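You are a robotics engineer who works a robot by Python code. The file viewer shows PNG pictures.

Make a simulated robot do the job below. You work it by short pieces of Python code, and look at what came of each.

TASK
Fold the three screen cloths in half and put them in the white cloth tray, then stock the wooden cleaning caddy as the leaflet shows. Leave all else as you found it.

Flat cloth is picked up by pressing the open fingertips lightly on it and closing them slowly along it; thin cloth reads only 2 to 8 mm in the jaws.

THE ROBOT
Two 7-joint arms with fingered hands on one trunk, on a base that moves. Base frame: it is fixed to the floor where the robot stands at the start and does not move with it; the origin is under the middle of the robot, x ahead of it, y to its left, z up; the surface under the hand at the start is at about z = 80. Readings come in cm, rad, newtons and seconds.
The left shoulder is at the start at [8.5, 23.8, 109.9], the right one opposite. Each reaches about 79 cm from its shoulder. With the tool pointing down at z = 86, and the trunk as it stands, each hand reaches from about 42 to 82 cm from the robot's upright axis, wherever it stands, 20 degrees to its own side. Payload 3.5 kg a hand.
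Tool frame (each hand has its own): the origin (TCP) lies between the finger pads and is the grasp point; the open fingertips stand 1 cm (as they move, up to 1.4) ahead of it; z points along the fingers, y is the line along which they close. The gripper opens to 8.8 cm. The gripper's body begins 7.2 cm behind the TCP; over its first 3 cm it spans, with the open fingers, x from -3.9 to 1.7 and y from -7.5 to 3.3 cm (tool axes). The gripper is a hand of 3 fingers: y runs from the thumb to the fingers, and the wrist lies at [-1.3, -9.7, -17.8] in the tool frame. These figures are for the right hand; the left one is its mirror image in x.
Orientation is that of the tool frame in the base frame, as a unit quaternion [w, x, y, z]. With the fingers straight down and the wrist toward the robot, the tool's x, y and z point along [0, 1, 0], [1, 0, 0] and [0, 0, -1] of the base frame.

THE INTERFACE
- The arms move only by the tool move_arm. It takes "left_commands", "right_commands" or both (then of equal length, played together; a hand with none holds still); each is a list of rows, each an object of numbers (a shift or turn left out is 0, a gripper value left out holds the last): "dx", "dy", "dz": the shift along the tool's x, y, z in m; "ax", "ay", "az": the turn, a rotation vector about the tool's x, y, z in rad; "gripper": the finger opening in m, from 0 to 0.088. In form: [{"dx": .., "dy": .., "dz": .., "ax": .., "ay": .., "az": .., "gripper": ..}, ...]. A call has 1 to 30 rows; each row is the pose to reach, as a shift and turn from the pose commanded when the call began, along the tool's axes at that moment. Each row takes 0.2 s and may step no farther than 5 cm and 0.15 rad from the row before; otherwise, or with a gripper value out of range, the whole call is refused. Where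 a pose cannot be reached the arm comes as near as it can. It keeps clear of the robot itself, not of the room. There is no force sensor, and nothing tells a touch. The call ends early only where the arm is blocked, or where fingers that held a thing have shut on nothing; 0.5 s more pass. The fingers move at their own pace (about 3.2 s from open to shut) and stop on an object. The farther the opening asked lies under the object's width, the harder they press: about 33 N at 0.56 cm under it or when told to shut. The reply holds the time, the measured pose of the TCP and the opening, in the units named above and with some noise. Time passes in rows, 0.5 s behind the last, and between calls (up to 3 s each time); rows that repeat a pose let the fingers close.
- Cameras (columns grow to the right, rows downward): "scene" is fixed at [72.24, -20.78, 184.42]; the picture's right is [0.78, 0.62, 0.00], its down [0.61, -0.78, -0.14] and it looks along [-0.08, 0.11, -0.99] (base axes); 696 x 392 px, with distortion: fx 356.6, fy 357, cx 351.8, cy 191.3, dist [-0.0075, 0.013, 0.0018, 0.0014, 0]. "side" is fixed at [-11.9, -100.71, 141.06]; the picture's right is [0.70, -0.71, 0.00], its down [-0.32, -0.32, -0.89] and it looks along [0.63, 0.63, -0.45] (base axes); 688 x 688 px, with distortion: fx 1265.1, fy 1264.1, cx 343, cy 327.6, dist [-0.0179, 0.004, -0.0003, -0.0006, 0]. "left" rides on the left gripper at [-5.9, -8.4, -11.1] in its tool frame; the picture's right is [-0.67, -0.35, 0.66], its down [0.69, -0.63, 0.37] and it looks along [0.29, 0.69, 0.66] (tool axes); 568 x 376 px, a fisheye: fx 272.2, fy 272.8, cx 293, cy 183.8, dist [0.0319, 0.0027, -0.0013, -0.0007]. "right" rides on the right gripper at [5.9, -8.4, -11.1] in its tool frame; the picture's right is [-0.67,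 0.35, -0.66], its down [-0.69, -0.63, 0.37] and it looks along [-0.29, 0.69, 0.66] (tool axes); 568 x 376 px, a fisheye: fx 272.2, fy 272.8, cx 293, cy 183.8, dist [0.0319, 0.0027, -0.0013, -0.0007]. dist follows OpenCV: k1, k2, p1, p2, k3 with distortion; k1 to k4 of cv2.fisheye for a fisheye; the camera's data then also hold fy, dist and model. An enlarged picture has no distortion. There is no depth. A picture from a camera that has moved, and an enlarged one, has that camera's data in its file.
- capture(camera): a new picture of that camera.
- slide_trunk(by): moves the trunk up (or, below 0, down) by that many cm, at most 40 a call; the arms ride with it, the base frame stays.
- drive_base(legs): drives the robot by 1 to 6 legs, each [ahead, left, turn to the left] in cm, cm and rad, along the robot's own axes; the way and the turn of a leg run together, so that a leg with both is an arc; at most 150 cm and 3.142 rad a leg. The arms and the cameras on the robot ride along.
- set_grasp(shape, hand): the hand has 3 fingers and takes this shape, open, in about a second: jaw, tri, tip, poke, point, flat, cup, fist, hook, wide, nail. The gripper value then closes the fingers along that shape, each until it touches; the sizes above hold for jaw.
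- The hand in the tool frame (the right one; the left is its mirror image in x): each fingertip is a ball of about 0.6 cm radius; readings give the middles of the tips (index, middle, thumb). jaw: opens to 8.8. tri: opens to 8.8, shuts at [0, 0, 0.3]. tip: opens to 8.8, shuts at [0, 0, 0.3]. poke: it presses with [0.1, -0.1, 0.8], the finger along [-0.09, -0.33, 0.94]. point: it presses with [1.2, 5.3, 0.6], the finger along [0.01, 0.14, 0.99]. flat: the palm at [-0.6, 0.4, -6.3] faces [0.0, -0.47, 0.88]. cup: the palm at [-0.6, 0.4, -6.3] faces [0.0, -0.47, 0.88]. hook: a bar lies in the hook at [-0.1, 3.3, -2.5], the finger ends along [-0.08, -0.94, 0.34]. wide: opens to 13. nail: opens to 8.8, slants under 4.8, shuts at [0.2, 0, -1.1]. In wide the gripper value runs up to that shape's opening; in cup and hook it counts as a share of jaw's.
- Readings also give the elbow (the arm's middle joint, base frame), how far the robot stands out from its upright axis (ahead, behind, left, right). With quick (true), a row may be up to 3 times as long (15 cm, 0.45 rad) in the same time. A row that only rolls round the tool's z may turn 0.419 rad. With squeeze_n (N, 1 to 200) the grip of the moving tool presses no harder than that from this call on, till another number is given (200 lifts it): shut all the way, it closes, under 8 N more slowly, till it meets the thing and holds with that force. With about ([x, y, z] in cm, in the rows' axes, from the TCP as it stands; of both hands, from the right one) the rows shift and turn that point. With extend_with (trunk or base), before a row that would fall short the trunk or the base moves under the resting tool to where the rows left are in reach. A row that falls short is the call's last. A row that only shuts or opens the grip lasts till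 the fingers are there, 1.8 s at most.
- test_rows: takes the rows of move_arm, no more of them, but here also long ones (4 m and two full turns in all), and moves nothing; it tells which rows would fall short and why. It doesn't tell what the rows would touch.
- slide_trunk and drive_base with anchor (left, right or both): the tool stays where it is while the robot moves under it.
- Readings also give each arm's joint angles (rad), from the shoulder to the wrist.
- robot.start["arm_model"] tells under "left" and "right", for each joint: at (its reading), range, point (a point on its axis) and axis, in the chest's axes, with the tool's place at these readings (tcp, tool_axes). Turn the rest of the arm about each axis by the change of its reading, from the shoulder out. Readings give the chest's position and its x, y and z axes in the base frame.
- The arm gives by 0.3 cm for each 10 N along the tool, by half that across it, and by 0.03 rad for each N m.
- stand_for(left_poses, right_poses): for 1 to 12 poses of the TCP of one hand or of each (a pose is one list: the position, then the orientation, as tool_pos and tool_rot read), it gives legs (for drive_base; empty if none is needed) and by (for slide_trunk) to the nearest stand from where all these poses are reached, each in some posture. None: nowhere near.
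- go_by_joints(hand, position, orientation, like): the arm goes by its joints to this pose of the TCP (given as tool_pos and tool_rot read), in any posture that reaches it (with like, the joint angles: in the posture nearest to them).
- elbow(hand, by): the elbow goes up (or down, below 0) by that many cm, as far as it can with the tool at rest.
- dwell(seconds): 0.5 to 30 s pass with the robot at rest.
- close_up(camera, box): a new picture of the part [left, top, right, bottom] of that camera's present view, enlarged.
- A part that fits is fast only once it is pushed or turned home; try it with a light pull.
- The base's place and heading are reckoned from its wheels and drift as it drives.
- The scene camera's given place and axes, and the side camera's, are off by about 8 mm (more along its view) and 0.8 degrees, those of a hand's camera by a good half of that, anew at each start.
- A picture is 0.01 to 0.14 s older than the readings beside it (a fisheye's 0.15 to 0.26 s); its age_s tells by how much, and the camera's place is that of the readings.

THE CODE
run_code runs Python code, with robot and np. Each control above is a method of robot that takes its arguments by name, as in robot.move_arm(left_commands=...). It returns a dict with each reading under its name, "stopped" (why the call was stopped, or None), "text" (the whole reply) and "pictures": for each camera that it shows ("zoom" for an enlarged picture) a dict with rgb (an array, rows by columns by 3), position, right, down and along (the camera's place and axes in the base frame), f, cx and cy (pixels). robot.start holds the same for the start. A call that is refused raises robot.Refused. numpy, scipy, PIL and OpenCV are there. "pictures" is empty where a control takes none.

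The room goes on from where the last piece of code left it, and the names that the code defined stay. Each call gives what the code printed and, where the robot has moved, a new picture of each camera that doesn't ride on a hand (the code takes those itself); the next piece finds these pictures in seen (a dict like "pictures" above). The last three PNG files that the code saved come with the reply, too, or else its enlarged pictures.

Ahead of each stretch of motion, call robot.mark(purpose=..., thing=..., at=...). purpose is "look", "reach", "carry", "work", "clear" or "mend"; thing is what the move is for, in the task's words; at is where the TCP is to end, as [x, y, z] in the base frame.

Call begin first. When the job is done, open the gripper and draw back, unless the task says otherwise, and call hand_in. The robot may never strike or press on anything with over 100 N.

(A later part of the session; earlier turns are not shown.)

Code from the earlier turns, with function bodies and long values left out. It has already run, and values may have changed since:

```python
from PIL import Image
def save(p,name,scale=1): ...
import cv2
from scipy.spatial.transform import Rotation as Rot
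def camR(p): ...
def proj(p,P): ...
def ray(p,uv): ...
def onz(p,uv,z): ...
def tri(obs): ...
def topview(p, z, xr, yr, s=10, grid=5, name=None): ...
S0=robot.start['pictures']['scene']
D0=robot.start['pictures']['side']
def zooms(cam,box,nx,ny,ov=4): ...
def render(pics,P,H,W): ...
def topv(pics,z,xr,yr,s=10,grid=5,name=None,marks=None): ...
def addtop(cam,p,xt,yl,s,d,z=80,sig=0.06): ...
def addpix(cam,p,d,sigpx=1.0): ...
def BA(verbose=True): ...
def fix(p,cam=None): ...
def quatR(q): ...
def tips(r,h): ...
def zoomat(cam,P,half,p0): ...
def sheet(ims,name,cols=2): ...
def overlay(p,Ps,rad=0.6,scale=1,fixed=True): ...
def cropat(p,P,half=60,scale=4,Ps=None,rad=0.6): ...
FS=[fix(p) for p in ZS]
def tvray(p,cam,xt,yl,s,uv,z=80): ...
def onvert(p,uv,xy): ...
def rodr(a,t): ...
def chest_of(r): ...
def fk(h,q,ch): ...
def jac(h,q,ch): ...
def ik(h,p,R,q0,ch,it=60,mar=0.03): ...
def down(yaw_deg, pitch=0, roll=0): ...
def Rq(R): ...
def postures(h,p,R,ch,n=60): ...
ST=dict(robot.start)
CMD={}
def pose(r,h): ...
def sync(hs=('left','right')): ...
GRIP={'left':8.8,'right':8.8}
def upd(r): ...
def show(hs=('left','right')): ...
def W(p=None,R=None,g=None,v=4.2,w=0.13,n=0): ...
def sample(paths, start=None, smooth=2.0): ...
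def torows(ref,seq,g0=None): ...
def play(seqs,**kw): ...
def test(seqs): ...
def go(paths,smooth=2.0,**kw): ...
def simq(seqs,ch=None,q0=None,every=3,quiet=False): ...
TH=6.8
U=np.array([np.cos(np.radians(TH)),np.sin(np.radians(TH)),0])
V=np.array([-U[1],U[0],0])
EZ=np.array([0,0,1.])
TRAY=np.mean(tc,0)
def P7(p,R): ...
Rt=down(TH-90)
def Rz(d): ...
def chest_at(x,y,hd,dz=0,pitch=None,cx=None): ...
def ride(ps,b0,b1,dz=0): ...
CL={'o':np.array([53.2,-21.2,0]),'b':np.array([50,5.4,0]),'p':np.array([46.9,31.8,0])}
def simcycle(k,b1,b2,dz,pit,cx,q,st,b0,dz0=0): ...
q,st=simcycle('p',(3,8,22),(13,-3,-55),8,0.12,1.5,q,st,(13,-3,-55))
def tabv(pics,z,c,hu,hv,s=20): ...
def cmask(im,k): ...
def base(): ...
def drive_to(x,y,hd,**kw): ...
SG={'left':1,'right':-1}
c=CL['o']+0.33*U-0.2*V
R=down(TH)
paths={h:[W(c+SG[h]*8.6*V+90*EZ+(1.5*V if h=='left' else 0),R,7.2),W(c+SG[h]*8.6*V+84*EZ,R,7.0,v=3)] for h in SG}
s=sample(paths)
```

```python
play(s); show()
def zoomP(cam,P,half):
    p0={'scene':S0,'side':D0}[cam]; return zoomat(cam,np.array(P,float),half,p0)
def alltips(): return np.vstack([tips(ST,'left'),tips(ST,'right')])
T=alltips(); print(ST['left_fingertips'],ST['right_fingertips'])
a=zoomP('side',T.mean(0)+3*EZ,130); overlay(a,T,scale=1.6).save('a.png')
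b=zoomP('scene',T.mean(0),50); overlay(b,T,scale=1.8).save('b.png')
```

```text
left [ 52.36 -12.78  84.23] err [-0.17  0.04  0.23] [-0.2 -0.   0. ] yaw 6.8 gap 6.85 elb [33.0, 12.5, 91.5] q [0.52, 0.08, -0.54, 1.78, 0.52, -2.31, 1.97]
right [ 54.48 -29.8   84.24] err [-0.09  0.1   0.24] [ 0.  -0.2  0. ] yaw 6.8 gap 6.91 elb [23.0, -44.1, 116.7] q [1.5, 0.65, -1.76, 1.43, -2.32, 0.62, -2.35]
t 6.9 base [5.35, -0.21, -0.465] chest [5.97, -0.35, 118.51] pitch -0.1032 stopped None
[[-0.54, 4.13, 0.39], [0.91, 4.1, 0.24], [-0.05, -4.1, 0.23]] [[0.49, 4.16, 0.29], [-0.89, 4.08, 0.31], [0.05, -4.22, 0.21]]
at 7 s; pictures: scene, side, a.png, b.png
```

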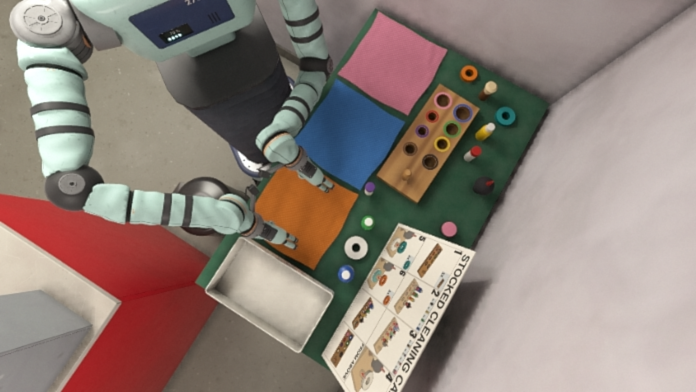

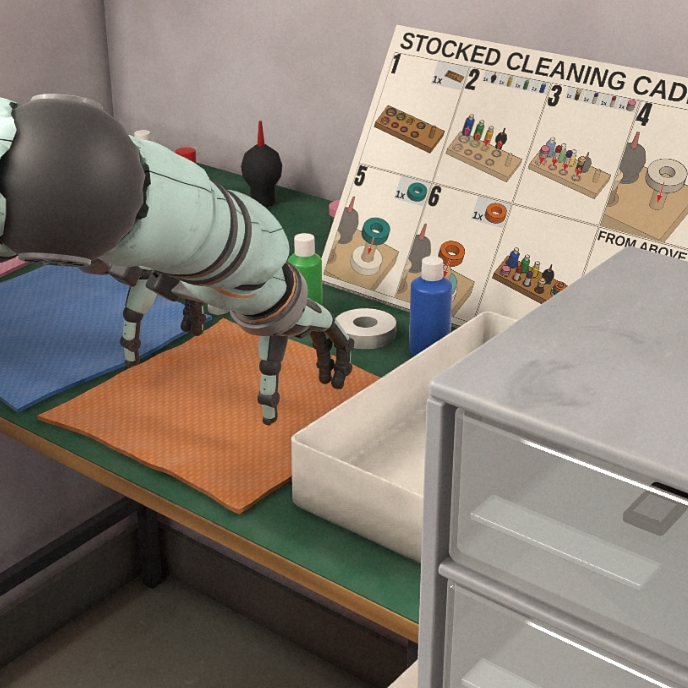

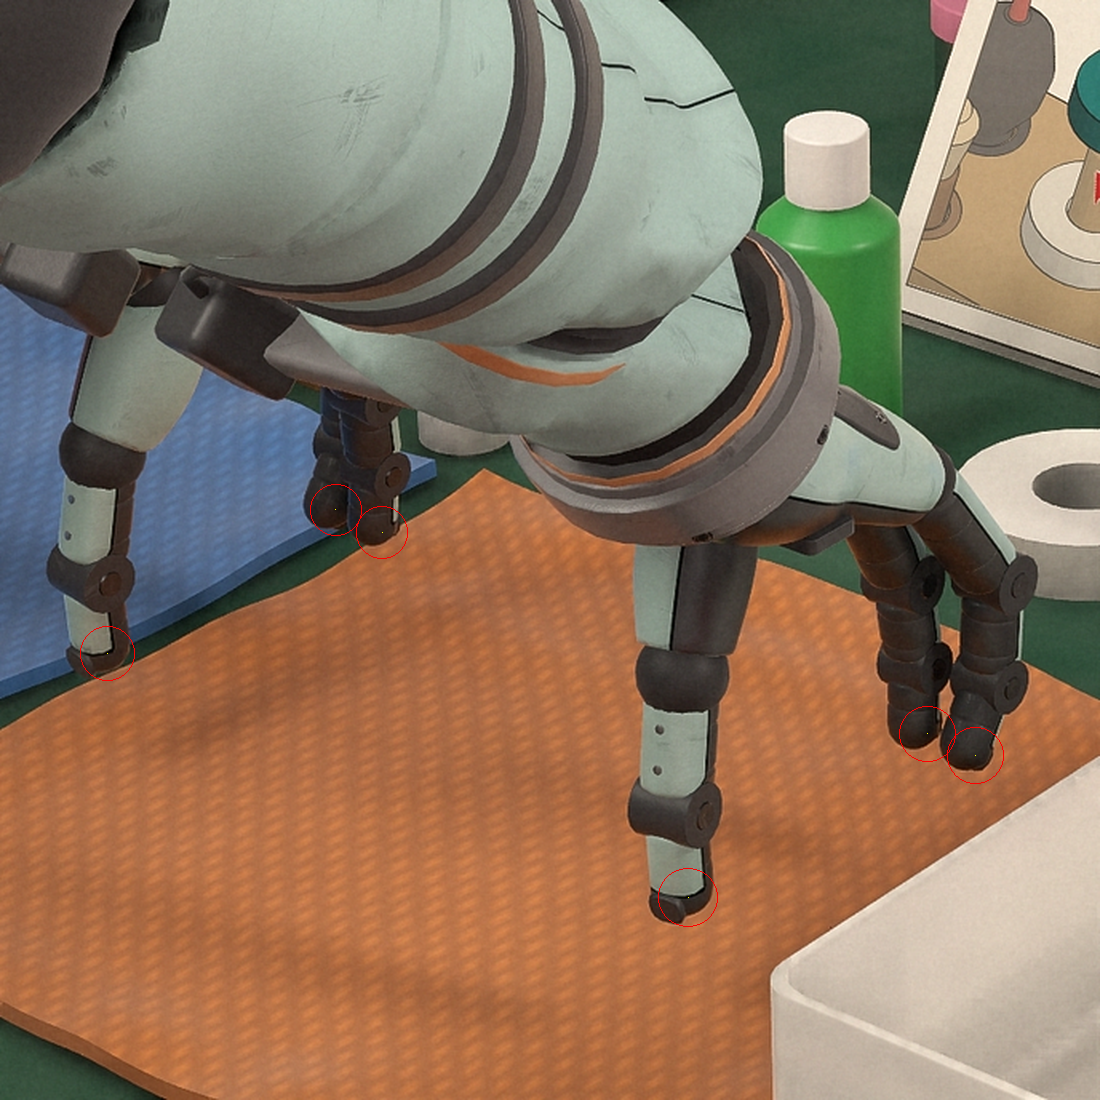

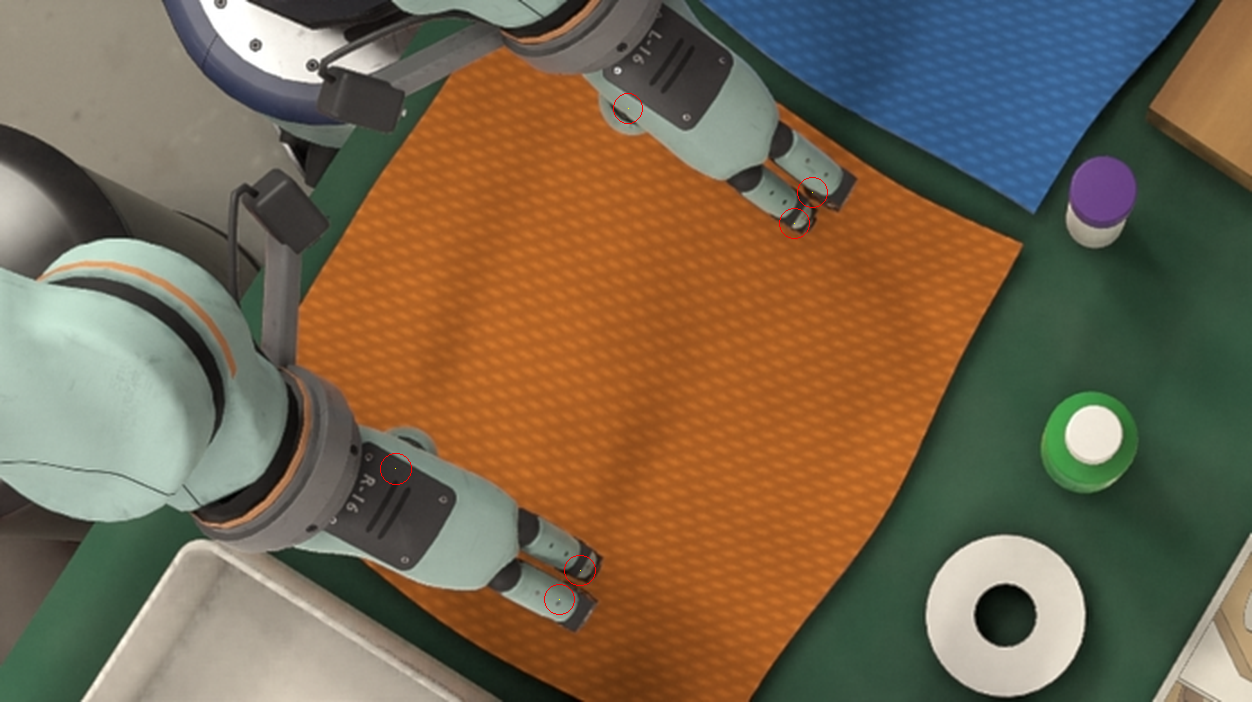

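```python
go({h:[W(c+SG[h]*8.6*V+0.1*U+82.0*EZ,v=1.5),W(c+SG[h]*8.6*V+0.1*U+81.25*EZ,v=0.5)] for h in SG},smooth=1); show()
T=alltips(); print(T.round(2))
a=zoomP('side',T.mean(0)+2*EZ,130); overlay(a,T,scale=1.6).save('a.png')
```

```text
left [ 52.47 -12.77  81.49] err [-0.16  0.04  0.24] [-0.2 -0.   0.1] yaw 6.9 gap 6.85 elb [33.3, 13.5, 91.4] q [0.5, 0.12, -0.59, 1.72, 0.48, -2.2, 1.98]
right [ 54.61 -29.83  81.5 ] err [-0.06  0.06  0.25] [ 0.  -0.2  0. ] yaw 6.8 gap 6.91 elb [23.2, -43.4, 114.7] q [1.45, 0.61, -1.76, 1.36, -2.35, 0.59, -2.34]
t 8.1 base [5.35, -0.21, -0.465] chest [5.98, -0.35, 118.51] pitch -0.1033 stopped None
[[ 56.64 -12.81  81.1 ]
 [ 56.43 -11.38  81.25]
 [ 48.41 -13.31  81.26]
 [ 58.68 -28.85  81.22]
 [ 58.77 -30.23  81.2 ]
 [ 50.41 -30.28  81.28]]
at 8 s; pictures: scene, side, a.png
```

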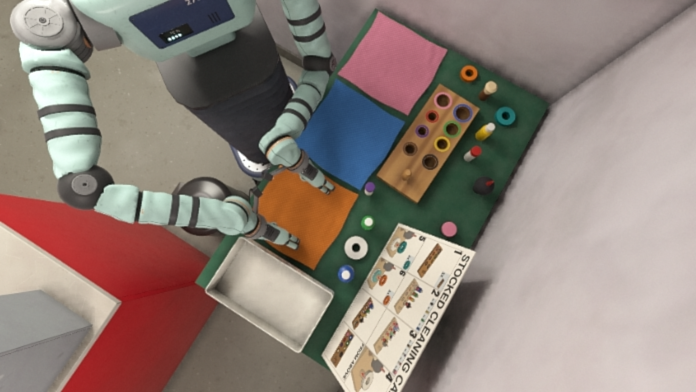

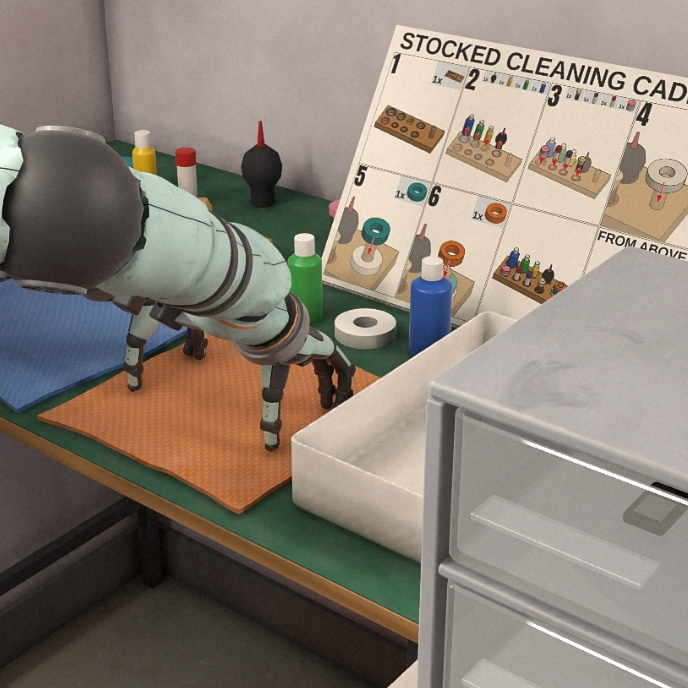

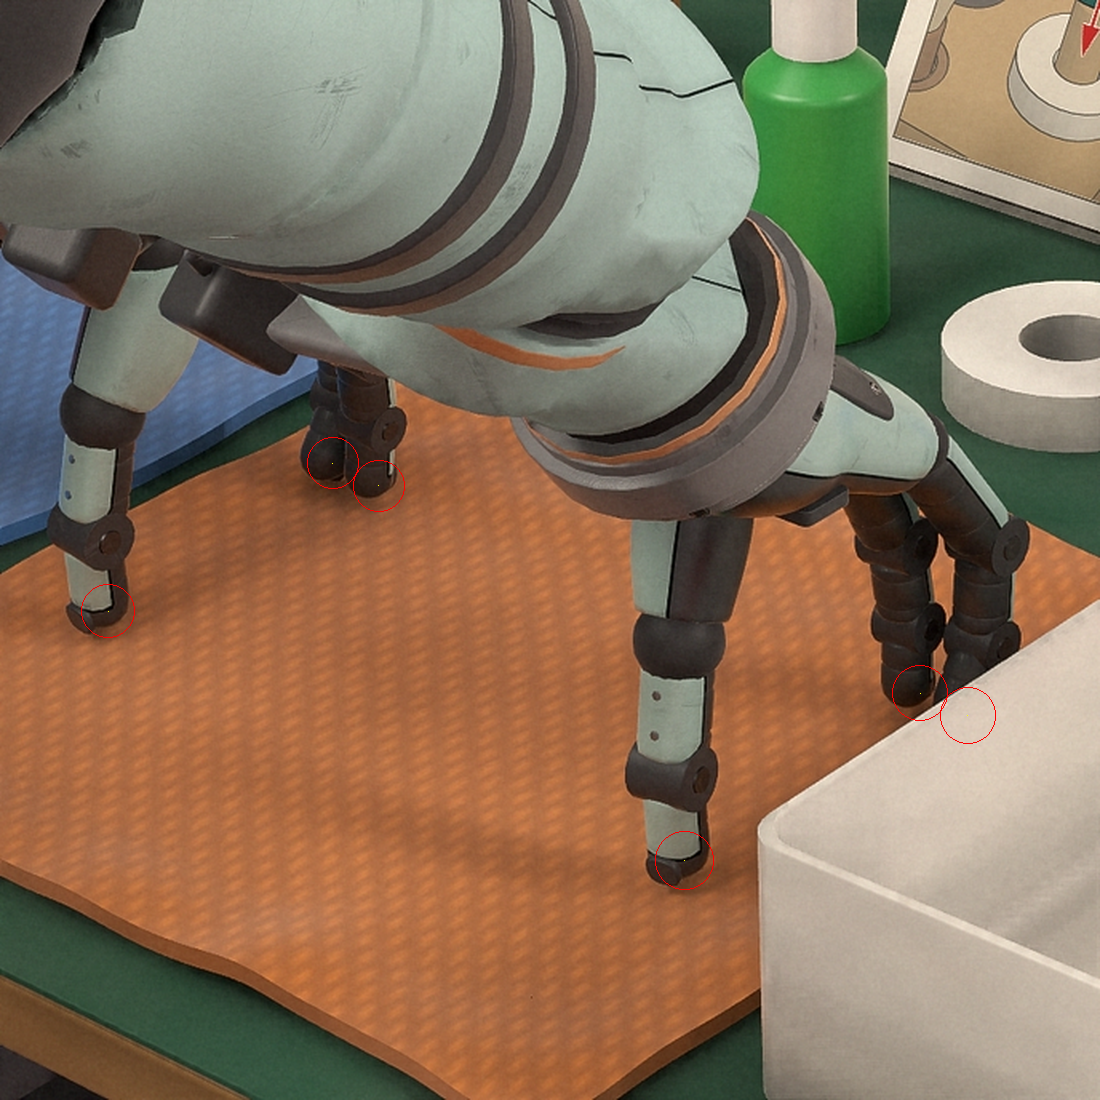

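```python
go({h:[W(CMD[h][0]-0.4*EZ,v=0.4)] for h in SG},smooth=0); show()
T=alltips(); print(T.round(2))
a=zoomP('side',T.mean(0)+2*EZ,130); overlay(a,T,scale=1.6).save('a.png')
```

```text
left [ 52.46 -12.77  81.26] err [-0.17  0.04  0.41] [-0.2 -0.1  0.1] yaw 6.9 gap 6.85 elb [33.4, 13.6, 91.4] q [0.5, 0.13, -0.59, 1.72, 0.47, -2.19, 1.98]
right [ 54.57 -29.84  81.18] err [-0.1   0.05  0.33] [ 0.  -0.2 -0.2] yaw 6.6 gap 6.94 elb [23.2, -43.3, 114.4] q [1.44, 0.6, -1.76, 1.35, -2.36, 0.58, -2.33]
t 8.8 base [5.35, -0.21, -0.465] chest [5.89, -0.33, 118.52] pitch -0.1025 stopped None
[[ 56.63 -12.81  80.88]
 [ 56.42 -11.38  81.02]
 [ 48.29 -13.29  81.02]
 [ 58.65 -28.87  80.9 ]
 [ 58.87 -30.33  80.8 ]
 [ 50.41 -30.3   80.91]]
at 9 s; pictures: scene, side, a.png
```

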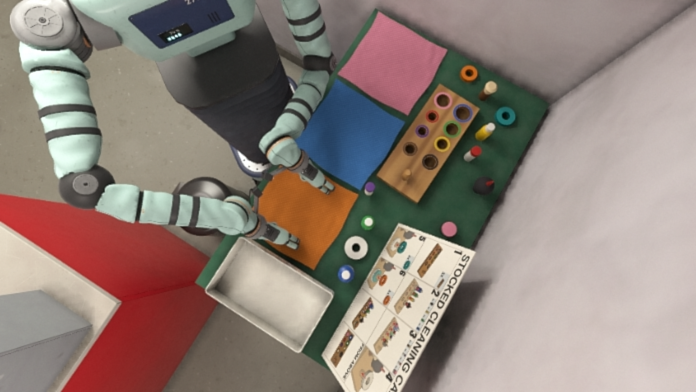

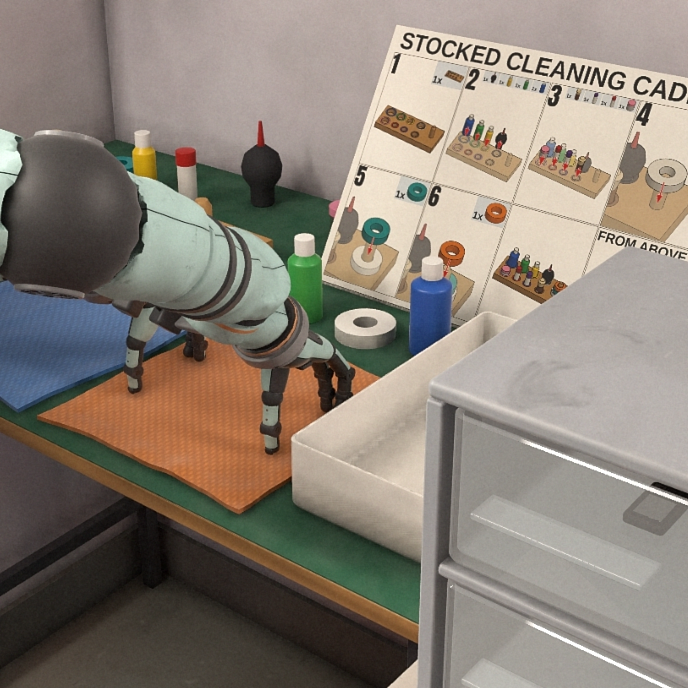

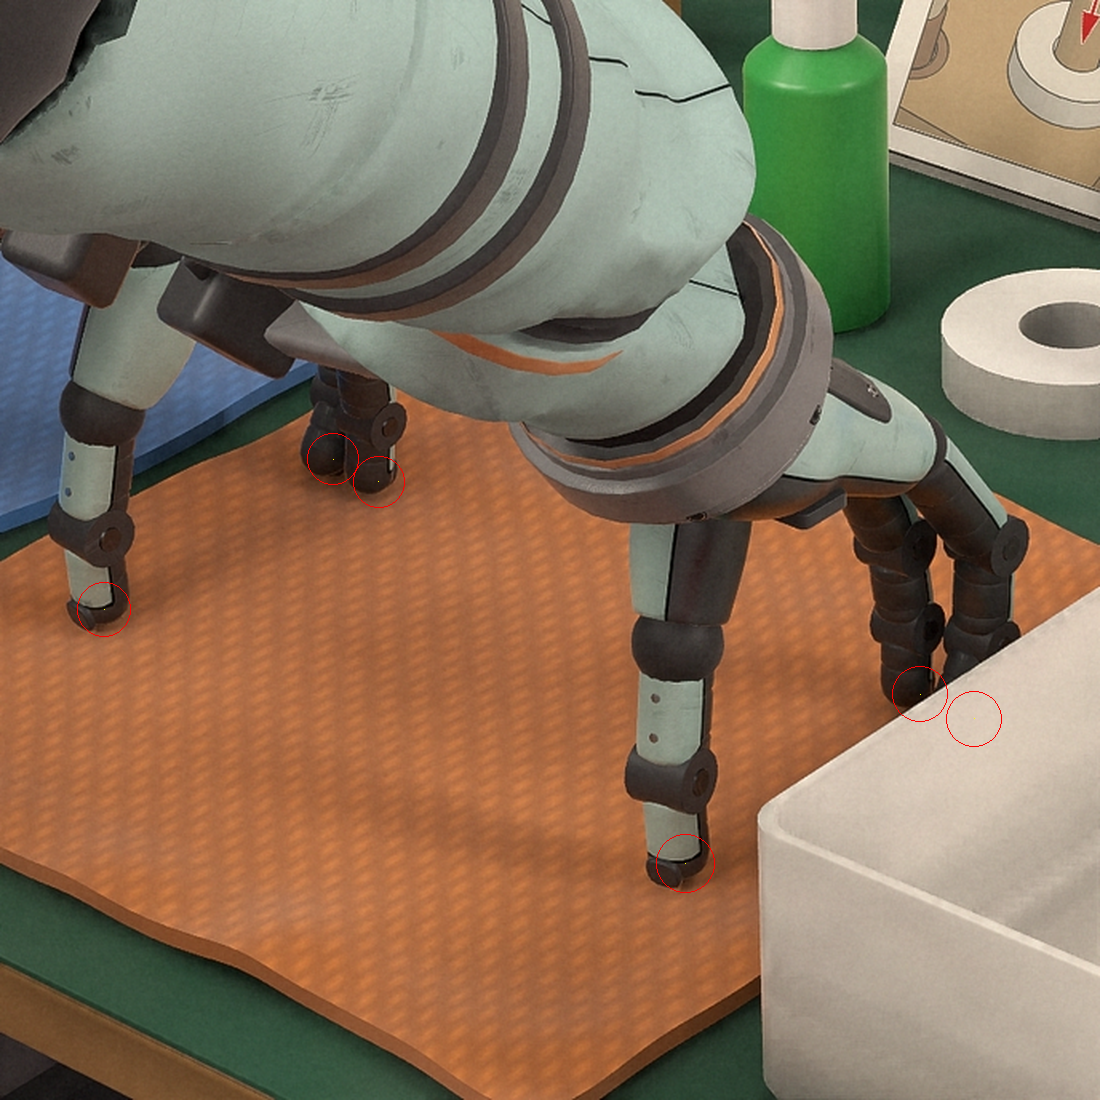

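```python
robot.mark(purpose='work',thing='fold the orange screen cloth',at=[float(x) for x in (c+8.6*V+96*EZ)])
go({'left':[W(CMD['left'][0]-0.03*EZ,g=6.6,n=1),W(g=0,n=15),W(n=1)],'right':[W(CMD['right'][0]-0.12*EZ,g=6.6,n=1),W(g=0,n=15),W(n=1)]},smooth=0); show()
print(ST['left_fingertips'],ST['right_fingertips'])
T=alltips()
a=zoomP('side',T.mean(0)+2*EZ,150); save(a,'a.png',1.5)
b=zoomP('scene',T.mean(0),55); save(b,'b.png',1.6)
def hands(name='c.png',sc=1.3):
    global PL,PR
    PL=robot.capture(camera='left')['pictures']['left']; PL['cam']='left'; PR=robot.capture(camera='right')['pictures']['right']; PR['cam']='right'
    sheet([Image.fromarray(p['rgb'].astype('uint8')).resize((int(568*sc),int(376*sc)),Image.LANCZOS) for p in (PL,PR)],name,2)
hands()
```

```text
left [ 52.5  -12.73  81.22] err [-0.13  0.08  0.4 ] [-0.2 -0.   0.1] yaw 6.9 gap 0.61 elb [33.4, 13.6, 91.4] q [0.51, 0.13, -0.59, 1.71, 0.47, -2.19, 1.98]
right [ 54.6  -29.8   81.15] err [-0.07  0.09  0.42] [ 0.  -0.2  0. ] yaw 6.8 gap 0.83 elb [23.2, -43.3, 114.4] q [1.44, 0.6, -1.76, 1.35, -2.36, 0.58, -2.33]
t 17.7 base [5.35, -0.2, -0.465] chest [5.92, -0.28, 118.51] pitch -0.1025 stopped None
[[-0.47, 0.84, 0.28], [0.87, 0.91, 0.3], [-0.13, -0.72, 0.09]] [[0.42, 1.2, 0.32], [-0.93, 1.15, 0.28], [0.11, -0.62, 0.11]]
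at 18 s; pictures: scene, side, a.png, b.png, c.png
```

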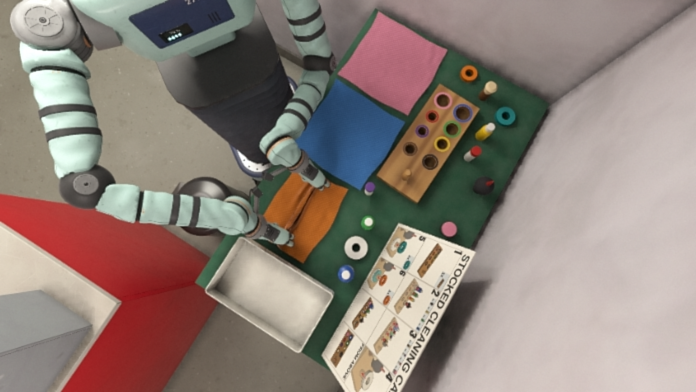

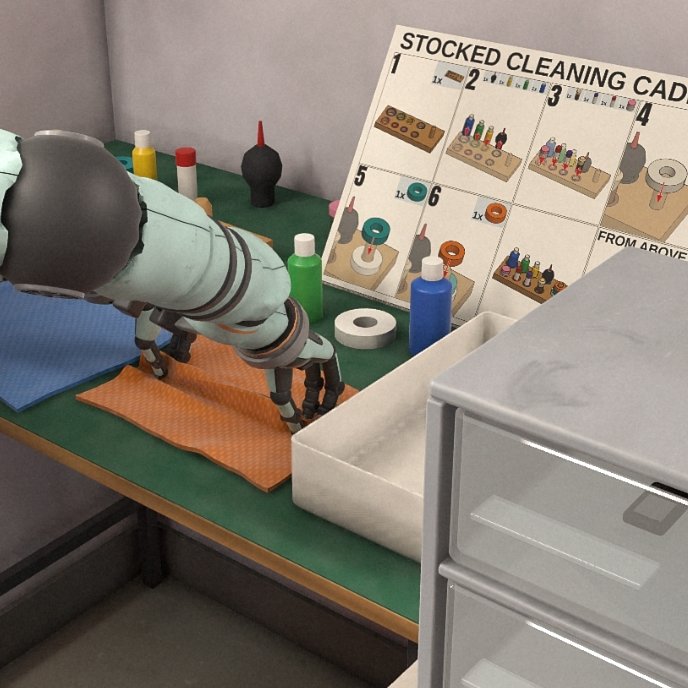

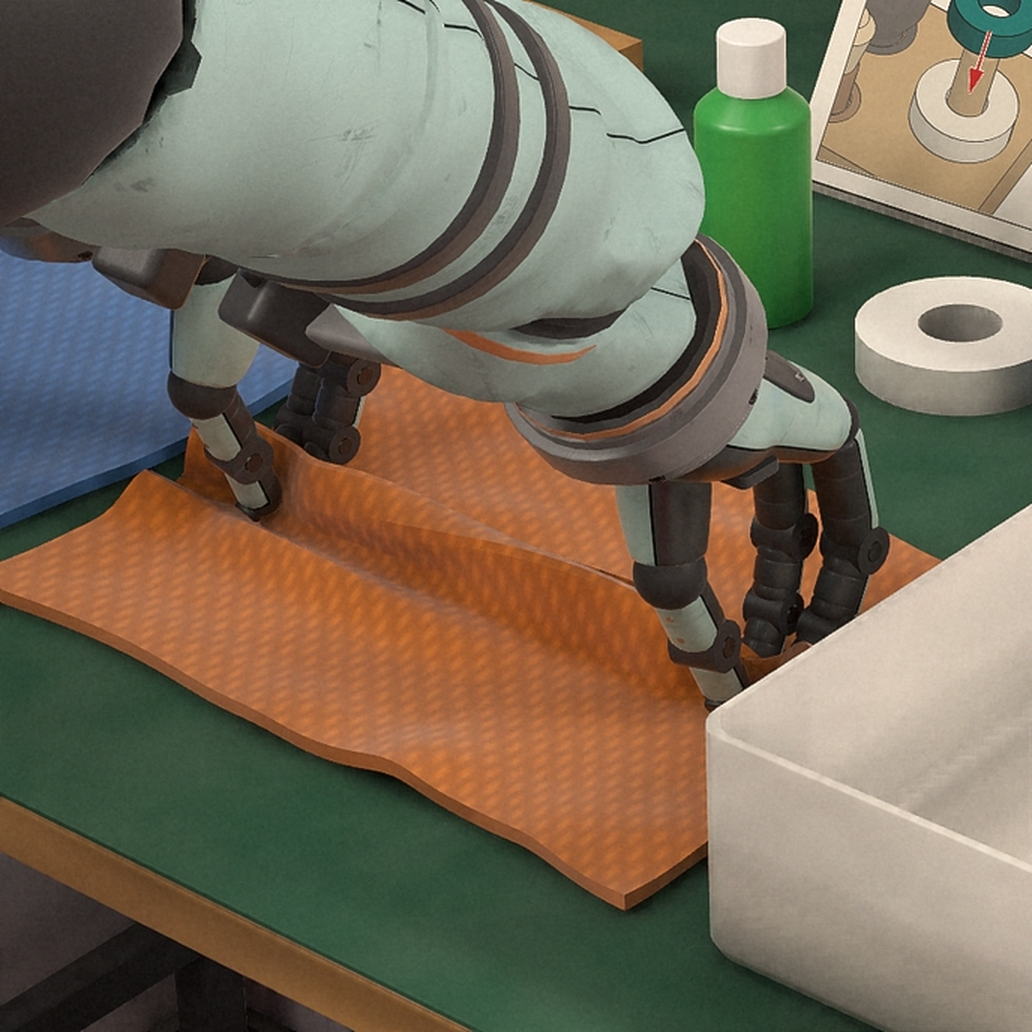

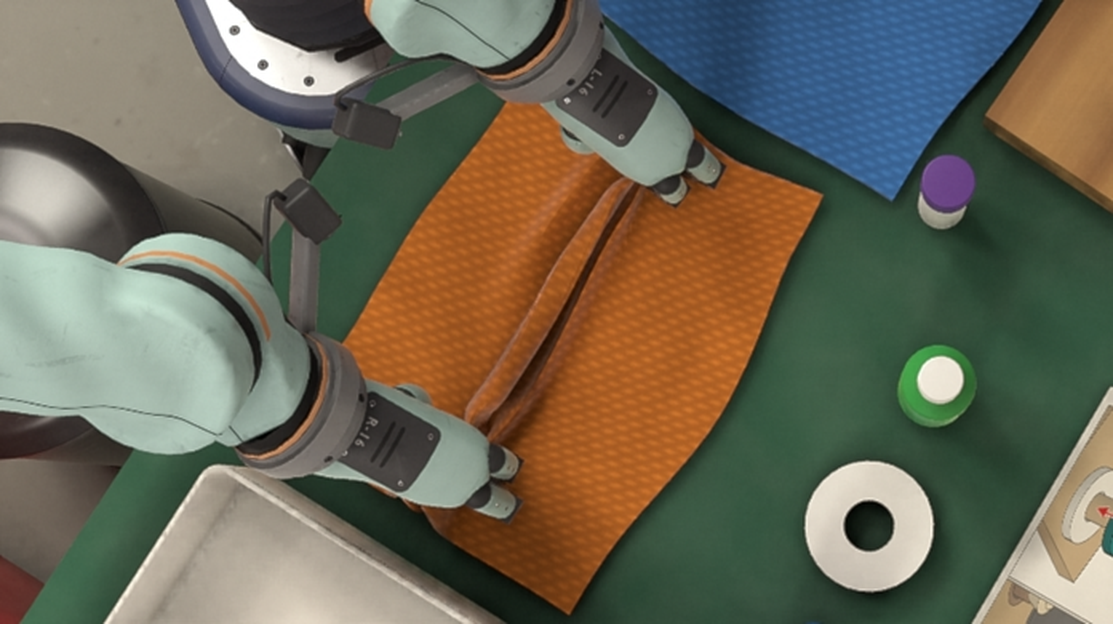

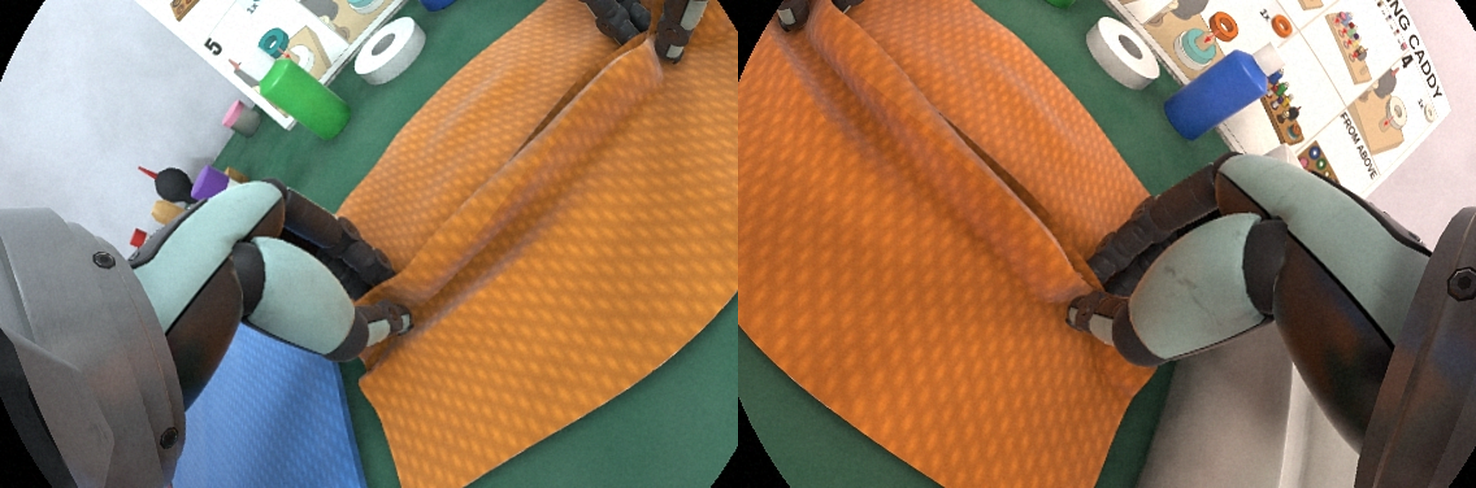

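```python
go({h:[W(CMD[h][0]+2.5*EZ,v=1.0),W(CMD[h][0]+15.5*EZ,v=2.2)] for h in SG}); show()
T=alltips()
a=zoomP('side',T.mean(0)-5*EZ,170); save(a,'a.png',1.5)
b=zoomP('scene',T.mean(0)-5*EZ,60); save(b,'b.png',1.6)
hands()
```

```text
left [ 52.48 -12.78  96.57] err [-0.15  0.03  0.25] [-0.2 -0.   0. ] yaw 6.8 gap 0.51 elb [32.2, 5.0, 94.1] q [0.66, -0.15, -0.3, 1.93, 0.73, -2.88, 2.03]
right [ 54.54 -29.86  96.45] err [-0.13  0.03  0.22] [ 0.2  0.  -0.2] yaw 6.6 gap 0.77 elb [21.5, -45.2, 125.1] q [1.74, 0.79, -1.74, 1.6, -2.07, 0.75, -2.51]
t 20.5 base [5.35, -0.21, -0.465] chest [5.97, -0.38, 118.57] pitch -0.103 stopped None
at 22 s; pictures: scene, side, a.png, b.png, c.png
```

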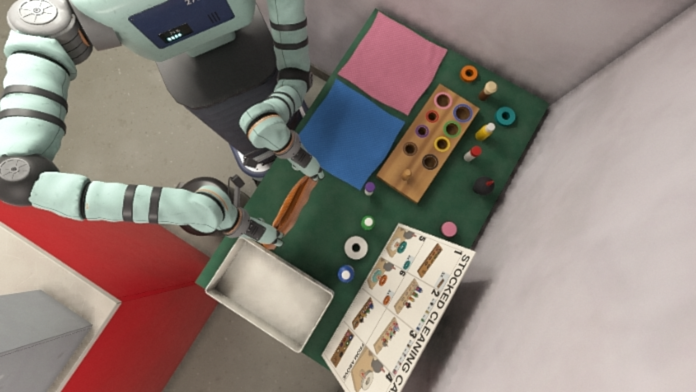

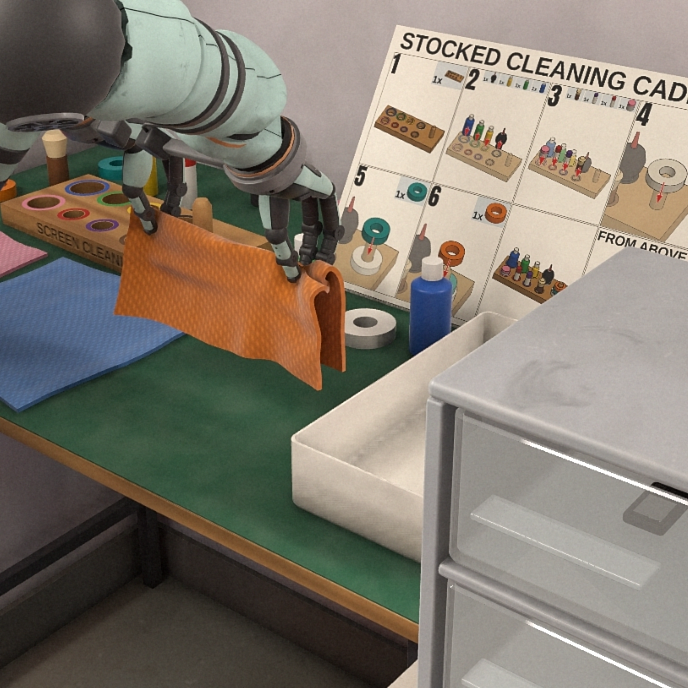

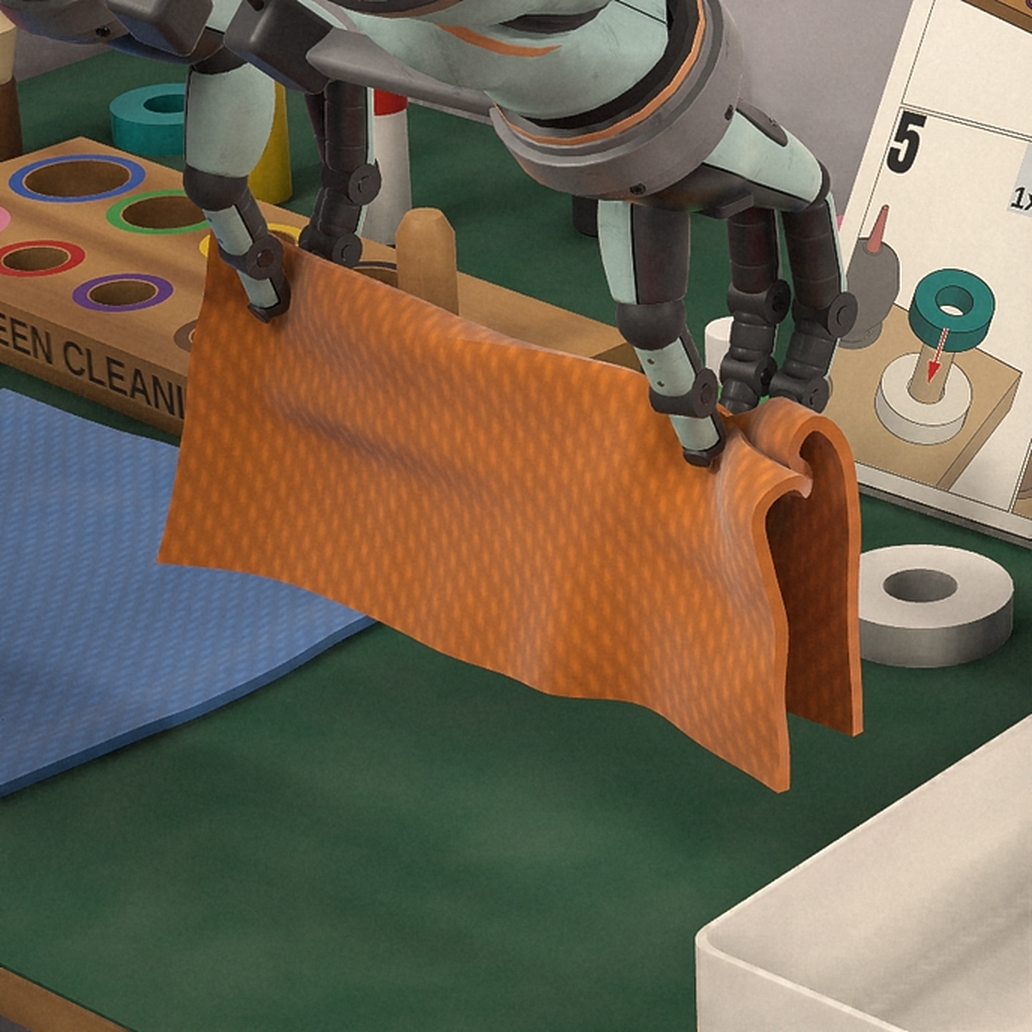

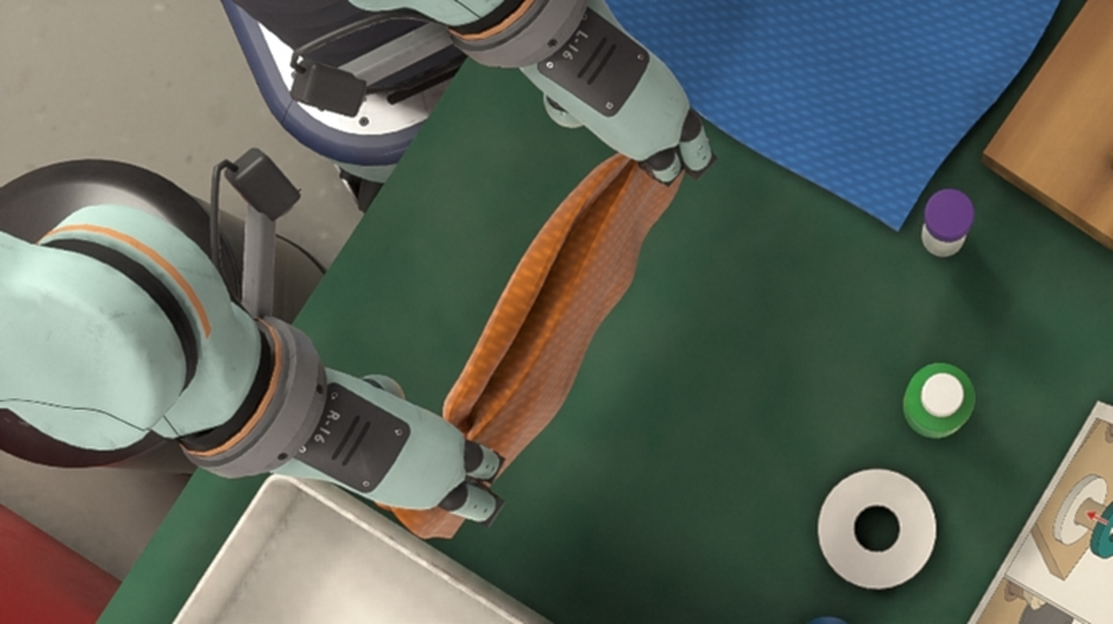

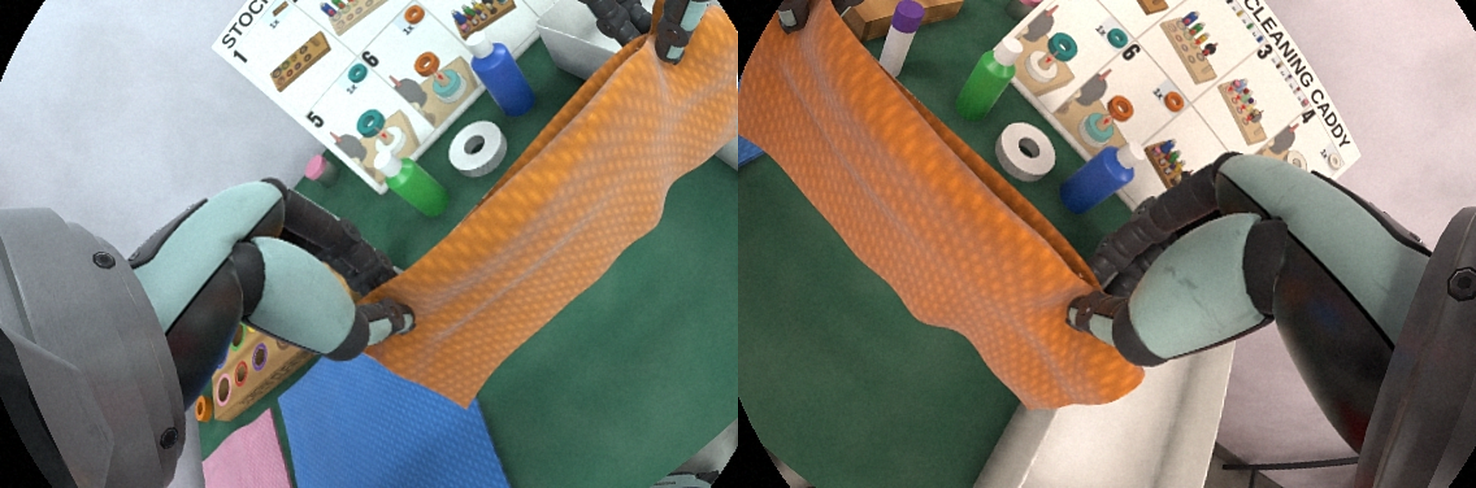

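```python
def onplane(p,uv,P0,n):
    v=ray(p,uv); o=p['position']; return o+v*((P0-o)@n)/(v@n)
fa=fix(a)
for uv,v in [((783,792),-12.6),((857,735),-12.6),((158,562),12.3)]:
    X=onplane(fa,np.array(uv)/1.5,c+v*V,V); print('u',((X-c)@U).round(2),'z',X[2].round(2))
robot.mark(purpose='carry',thing='orange screen cloth to the white cloth tray',at=[float(x) for x in (TRAY+8.6*U-3*V+82.3*EZ)])
r=drive_to(13,-2.5,-55); show()
```

```text
u -2.69 z 87.63
u 0.65 z 87.98
u -3.04 z 87.36
left [ 48.55 -35.93  96.53] err [0. 0. 0.] [0. 0. 0.] yaw -21.5 gap 0.51 elb [39.2, -10.6, 94.1] q [0.66, -0.15, -0.3, 1.93, 0.73, -2.88, 2.04]
right [ 42.23 -51.92  96.4 ] err [0. 0. 0.] [0. 0. 0.] yaw -21.6 gap 0.64 elb [5.9, -49.7, 125.1] q [1.74, 0.79, -1.74, 1.59, -2.07, 0.75, -2.51]
t 23.9 base [13.49, -2.57, -0.959] chest [13.52, -2.9, 118.56] pitch -0.1034 stopped None
at 24 s; pictures: scene, side
```

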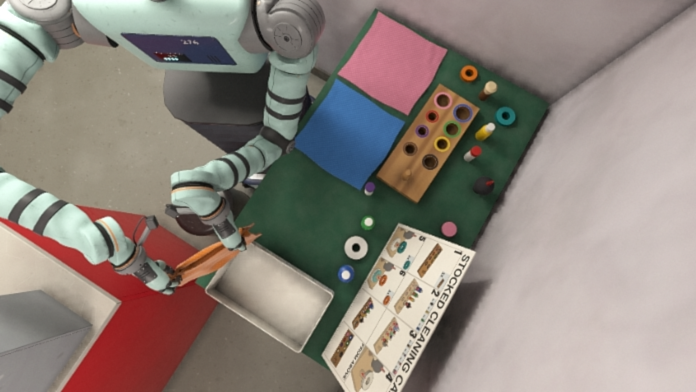

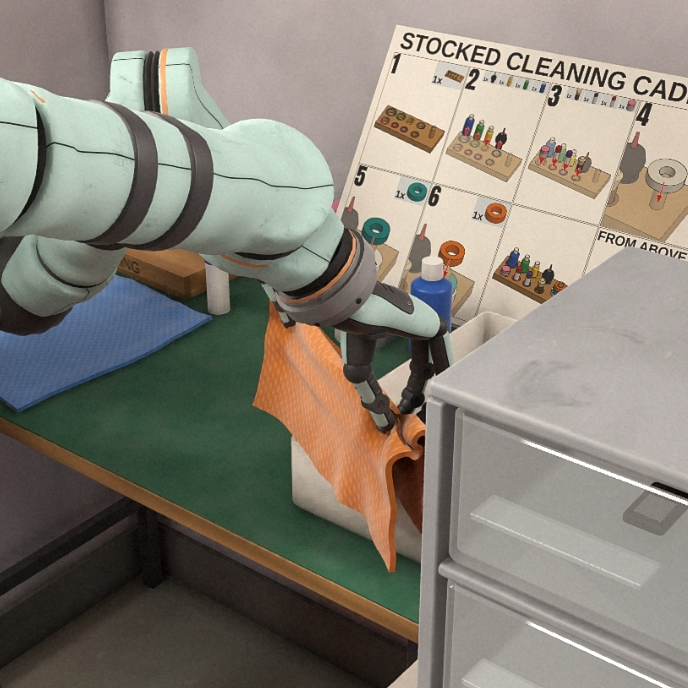

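```python
def pair(wps,smooth=2.0):
    pc=(CMD['left'][0]+CMD['right'][0])/2; Rc=Rot.from_matrix([CMD['left'][1],CMD['right'][1]]).mean().as_matrix()
    s=sample({'c':wps},{'c':(pc,Rc,GRIP['left'])},smooth)['c']
    return {h:[(p+R@Rc.T@(CMD[h][0]-pc),R@Rc.T@CMD[h][1],g) for p,R,g in s] for h in SG}
def TP(u,v,z): return TRAY+u*U+v*V+z*EZ
wps=[W(TP(-4,11.3,96.5),Rt,v=3.2),W(TP(-3,11,93.3),v=2),W(TP(-1,4,90.5),v=2),W(TP(0,0.5,85),v=2),W(TP(0,-2.8,82.6),v=1.5)]
s=pair(wps); print(len(s['left']),test(s)); simq(s,every=4)
```

```text
22 right hand would fall short: row 21, 22 (row 21: the arm is stretched; short by 0.8 cm and 0.0 rad; the last pose is in reach with the trunk moved by -15.0 cm; with extend_with the robot looks for a place from which the rows are in reach)
left fingertips at the last pose, as now bent (base frame): [[70.5, -45.9, 82.4], [71.5, -45.7, 82.4], [70.4, -44.4, 82.5]]
right fingertips at the last pose, as now bent (base frame): [[54.5, -48.1, 82.2], [52.8, -48.4, 82.2], [53.5, -46.6, 82.4]]
left 0 [ 49. -36.  97.] elb [ 40. -10.  94.] q [ 0.66 -0.1  -0.29  1.94  0.76 -2.83  1.99] mar 0.03 
left 4 [ 58. -33.  97.] elb [54. -3. 96.] q [ 0.65  0.42 -0.24  2.03  1.12 -2.31  1.44] mar 0.49 
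left 8 [ 65. -32.  96.] elb [58.  2. 99.] q [ 0.63  0.62 -0.07  1.81  1.38 -1.89  0.62] mar 0.70 
left 12 [ 68. -35.  92.] elb [57. -1. 99.] q [ 0.68  0.54 -0.07  1.53  1.27 -1.7   0.31] mar 0.94 
left 16 [ 70. -41.  87.] elb [ 56.  -6. 100.] q [ 0.82  0.44 -0.11  1.14  1.13 -1.44  0.06] mar 0.85 
left 20 [ 71. -45.  83.] elb [ 55. -11. 104.] q [ 1.    0.36 -0.13  0.68  1.06 -1.15 -0.21] mar 0.65 
left 21 [ 71. -45.  83.] elb [ 55. -12. 104.] q [ 1.02  0.35 -0.13  0.63  1.06 -1.13 -0.23] mar 0.60 
right 0 [ 42. -51.  96.] elb [  6. -50. 125.] q [ 1.74  0.78 -1.74  1.59 -2.1   0.77 -2.45] mar 0.55 
right 4 [ 44. -44.  96.] elb [ 13. -47. 126.] q [ 1.86  0.56 -1.77  1.71 -2.45  1.28 -1.78] mar 0.41 
right 8 [ 48. -35.  96.] elb [ 22. -38. 126.] q [ 1.96  0.16 -1.74  1.46 -2.37  1.73 -1.48] mar 0.49 
right 12 [ 51. -37.  92.] elb [ 24. -37. 122.] q [ 1.85  0.04 -1.78  1.18 -2.37  1.66 -1.54] mar 0.44 
right 16 [ 53. -43.  87.] elb [ 24. -35. 116.] q [ 1.69 -0.06 -1.81  0.8  -2.37  1.5  -1.69] mar 0.34 
right 20 [ 54. -47.  83.] elb [ 25. -28. 110.] q [ 1.52 -0.25 -1.78  0.28 -2.35  1.31 -1.91] mar 0.15 FAIL 0.015
right 21 [ 54. -47.  83.] elb [ 25. -28. 109.] q [ 1.52 -0.22 -1.79  0.32 -2.34  1.31 -1.89] mar 0.18 FAIL 0.027
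at 25 s; pictures: scene, side
```

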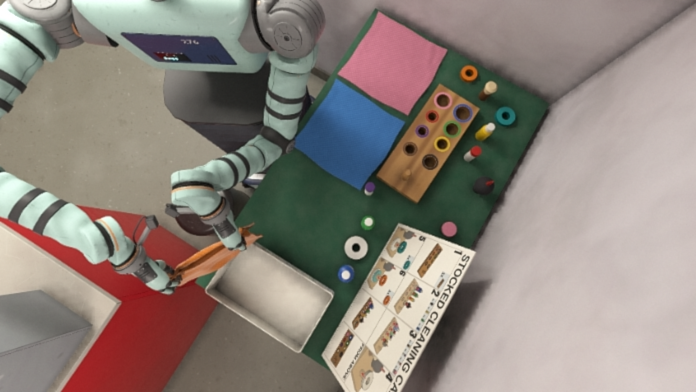

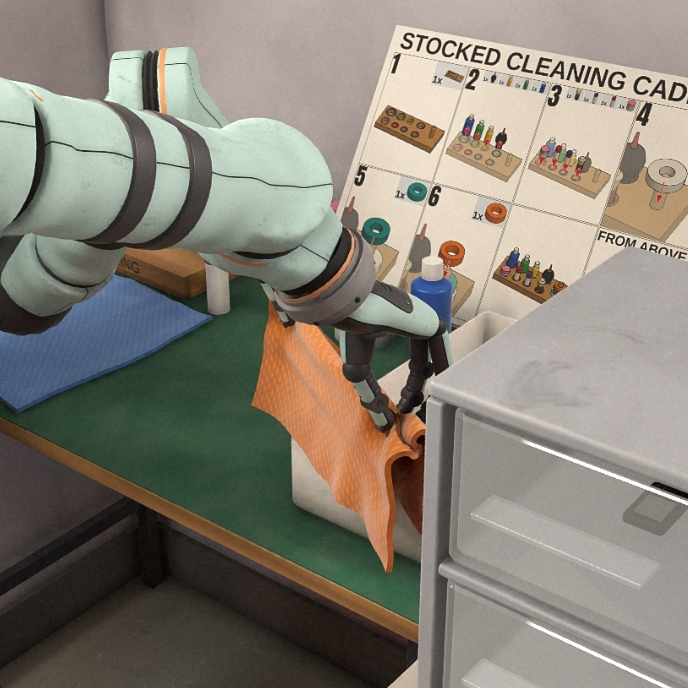

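```python
def lean(s,h,yaw,roll,i0=0,i1=None):
    N=len(s[h]); i1=i1 or N; out=[]
    for i,(p,R,g) in enumerate(s[h]):
        k=np.clip((i+1-i0)/(i1-i0),0,1); k=k*k*(3-2*k); hd=R[:,1].copy(); hd[2]=0; hd/=np.linalg.norm(hd)
        out.append((p,Rz(yaw*k)@rodr(hd,np.radians(roll*k))@R,g))
    s[h]=out; return s
s=pair(wps); s=lean(s,'right',10,7,2,18); s=lean(s,'left',3,4,2,18)
print(test(s)); simq(s,every=7)
```

```text
every row is in reach
left fingertips at the last pose, as now bent (base frame): [[70.6, -45.9, 82.3], [71.5, -45.7, 82.4], [70.4, -44.4, 82.4]]
right fingertips at the last pose, as now bent (base frame): [[54.6, -48.0, 82.3], [53.1, -48.6, 82.1], [53.4, -46.7, 82.4]]
left 0 [ 49. -36.  97.] elb [ 40. -10.  94.] q [ 0.66 -0.1  -0.29  1.94  0.76 -2.83  1.99] mar 0.03 
left 7 [ 63. -32.  97.] elb [58.  1. 98.] q [ 0.62  0.6  -0.12  1.89  1.29 -1.96  0.83] mar 0.62 
left 14 [ 69. -38.  90.] elb [57. -4. 99.] q [ 0.75  0.49 -0.13  1.39  1.11 -1.57  0.26] mar 0.89 
left 21 [ 71. -45.  83.] elb [ 55. -11. 103.] q [ 0.98  0.36 -0.2   0.75  0.95 -1.11 -0.09] mar 0.72 
right 0 [ 42. -51.  96.] elb [  6. -50. 125.] q [ 1.74  0.78 -1.74  1.59 -2.1   0.77 -2.45] mar 0.55 
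right 7 [ 47. -37.  96.] elb [ 19. -42. 126.] q [ 1.92  0.3  -1.74  1.61 -2.44  1.59 -1.51] mar 0.42 
right 14 [ 52. -40.  90.] elb [ 21. -40. 120.] q [ 1.75  0.15 -1.76  1.23 -2.49  1.43 -1.51] mar 0.38 
right 21 [ 54. -47.  83.] elb [ 22. -38. 112.] q [ 1.53  0.02 -1.75  0.75 -2.46  1.15 -1.69] mar 0.40
at 25 s; pictures: scene, side
```

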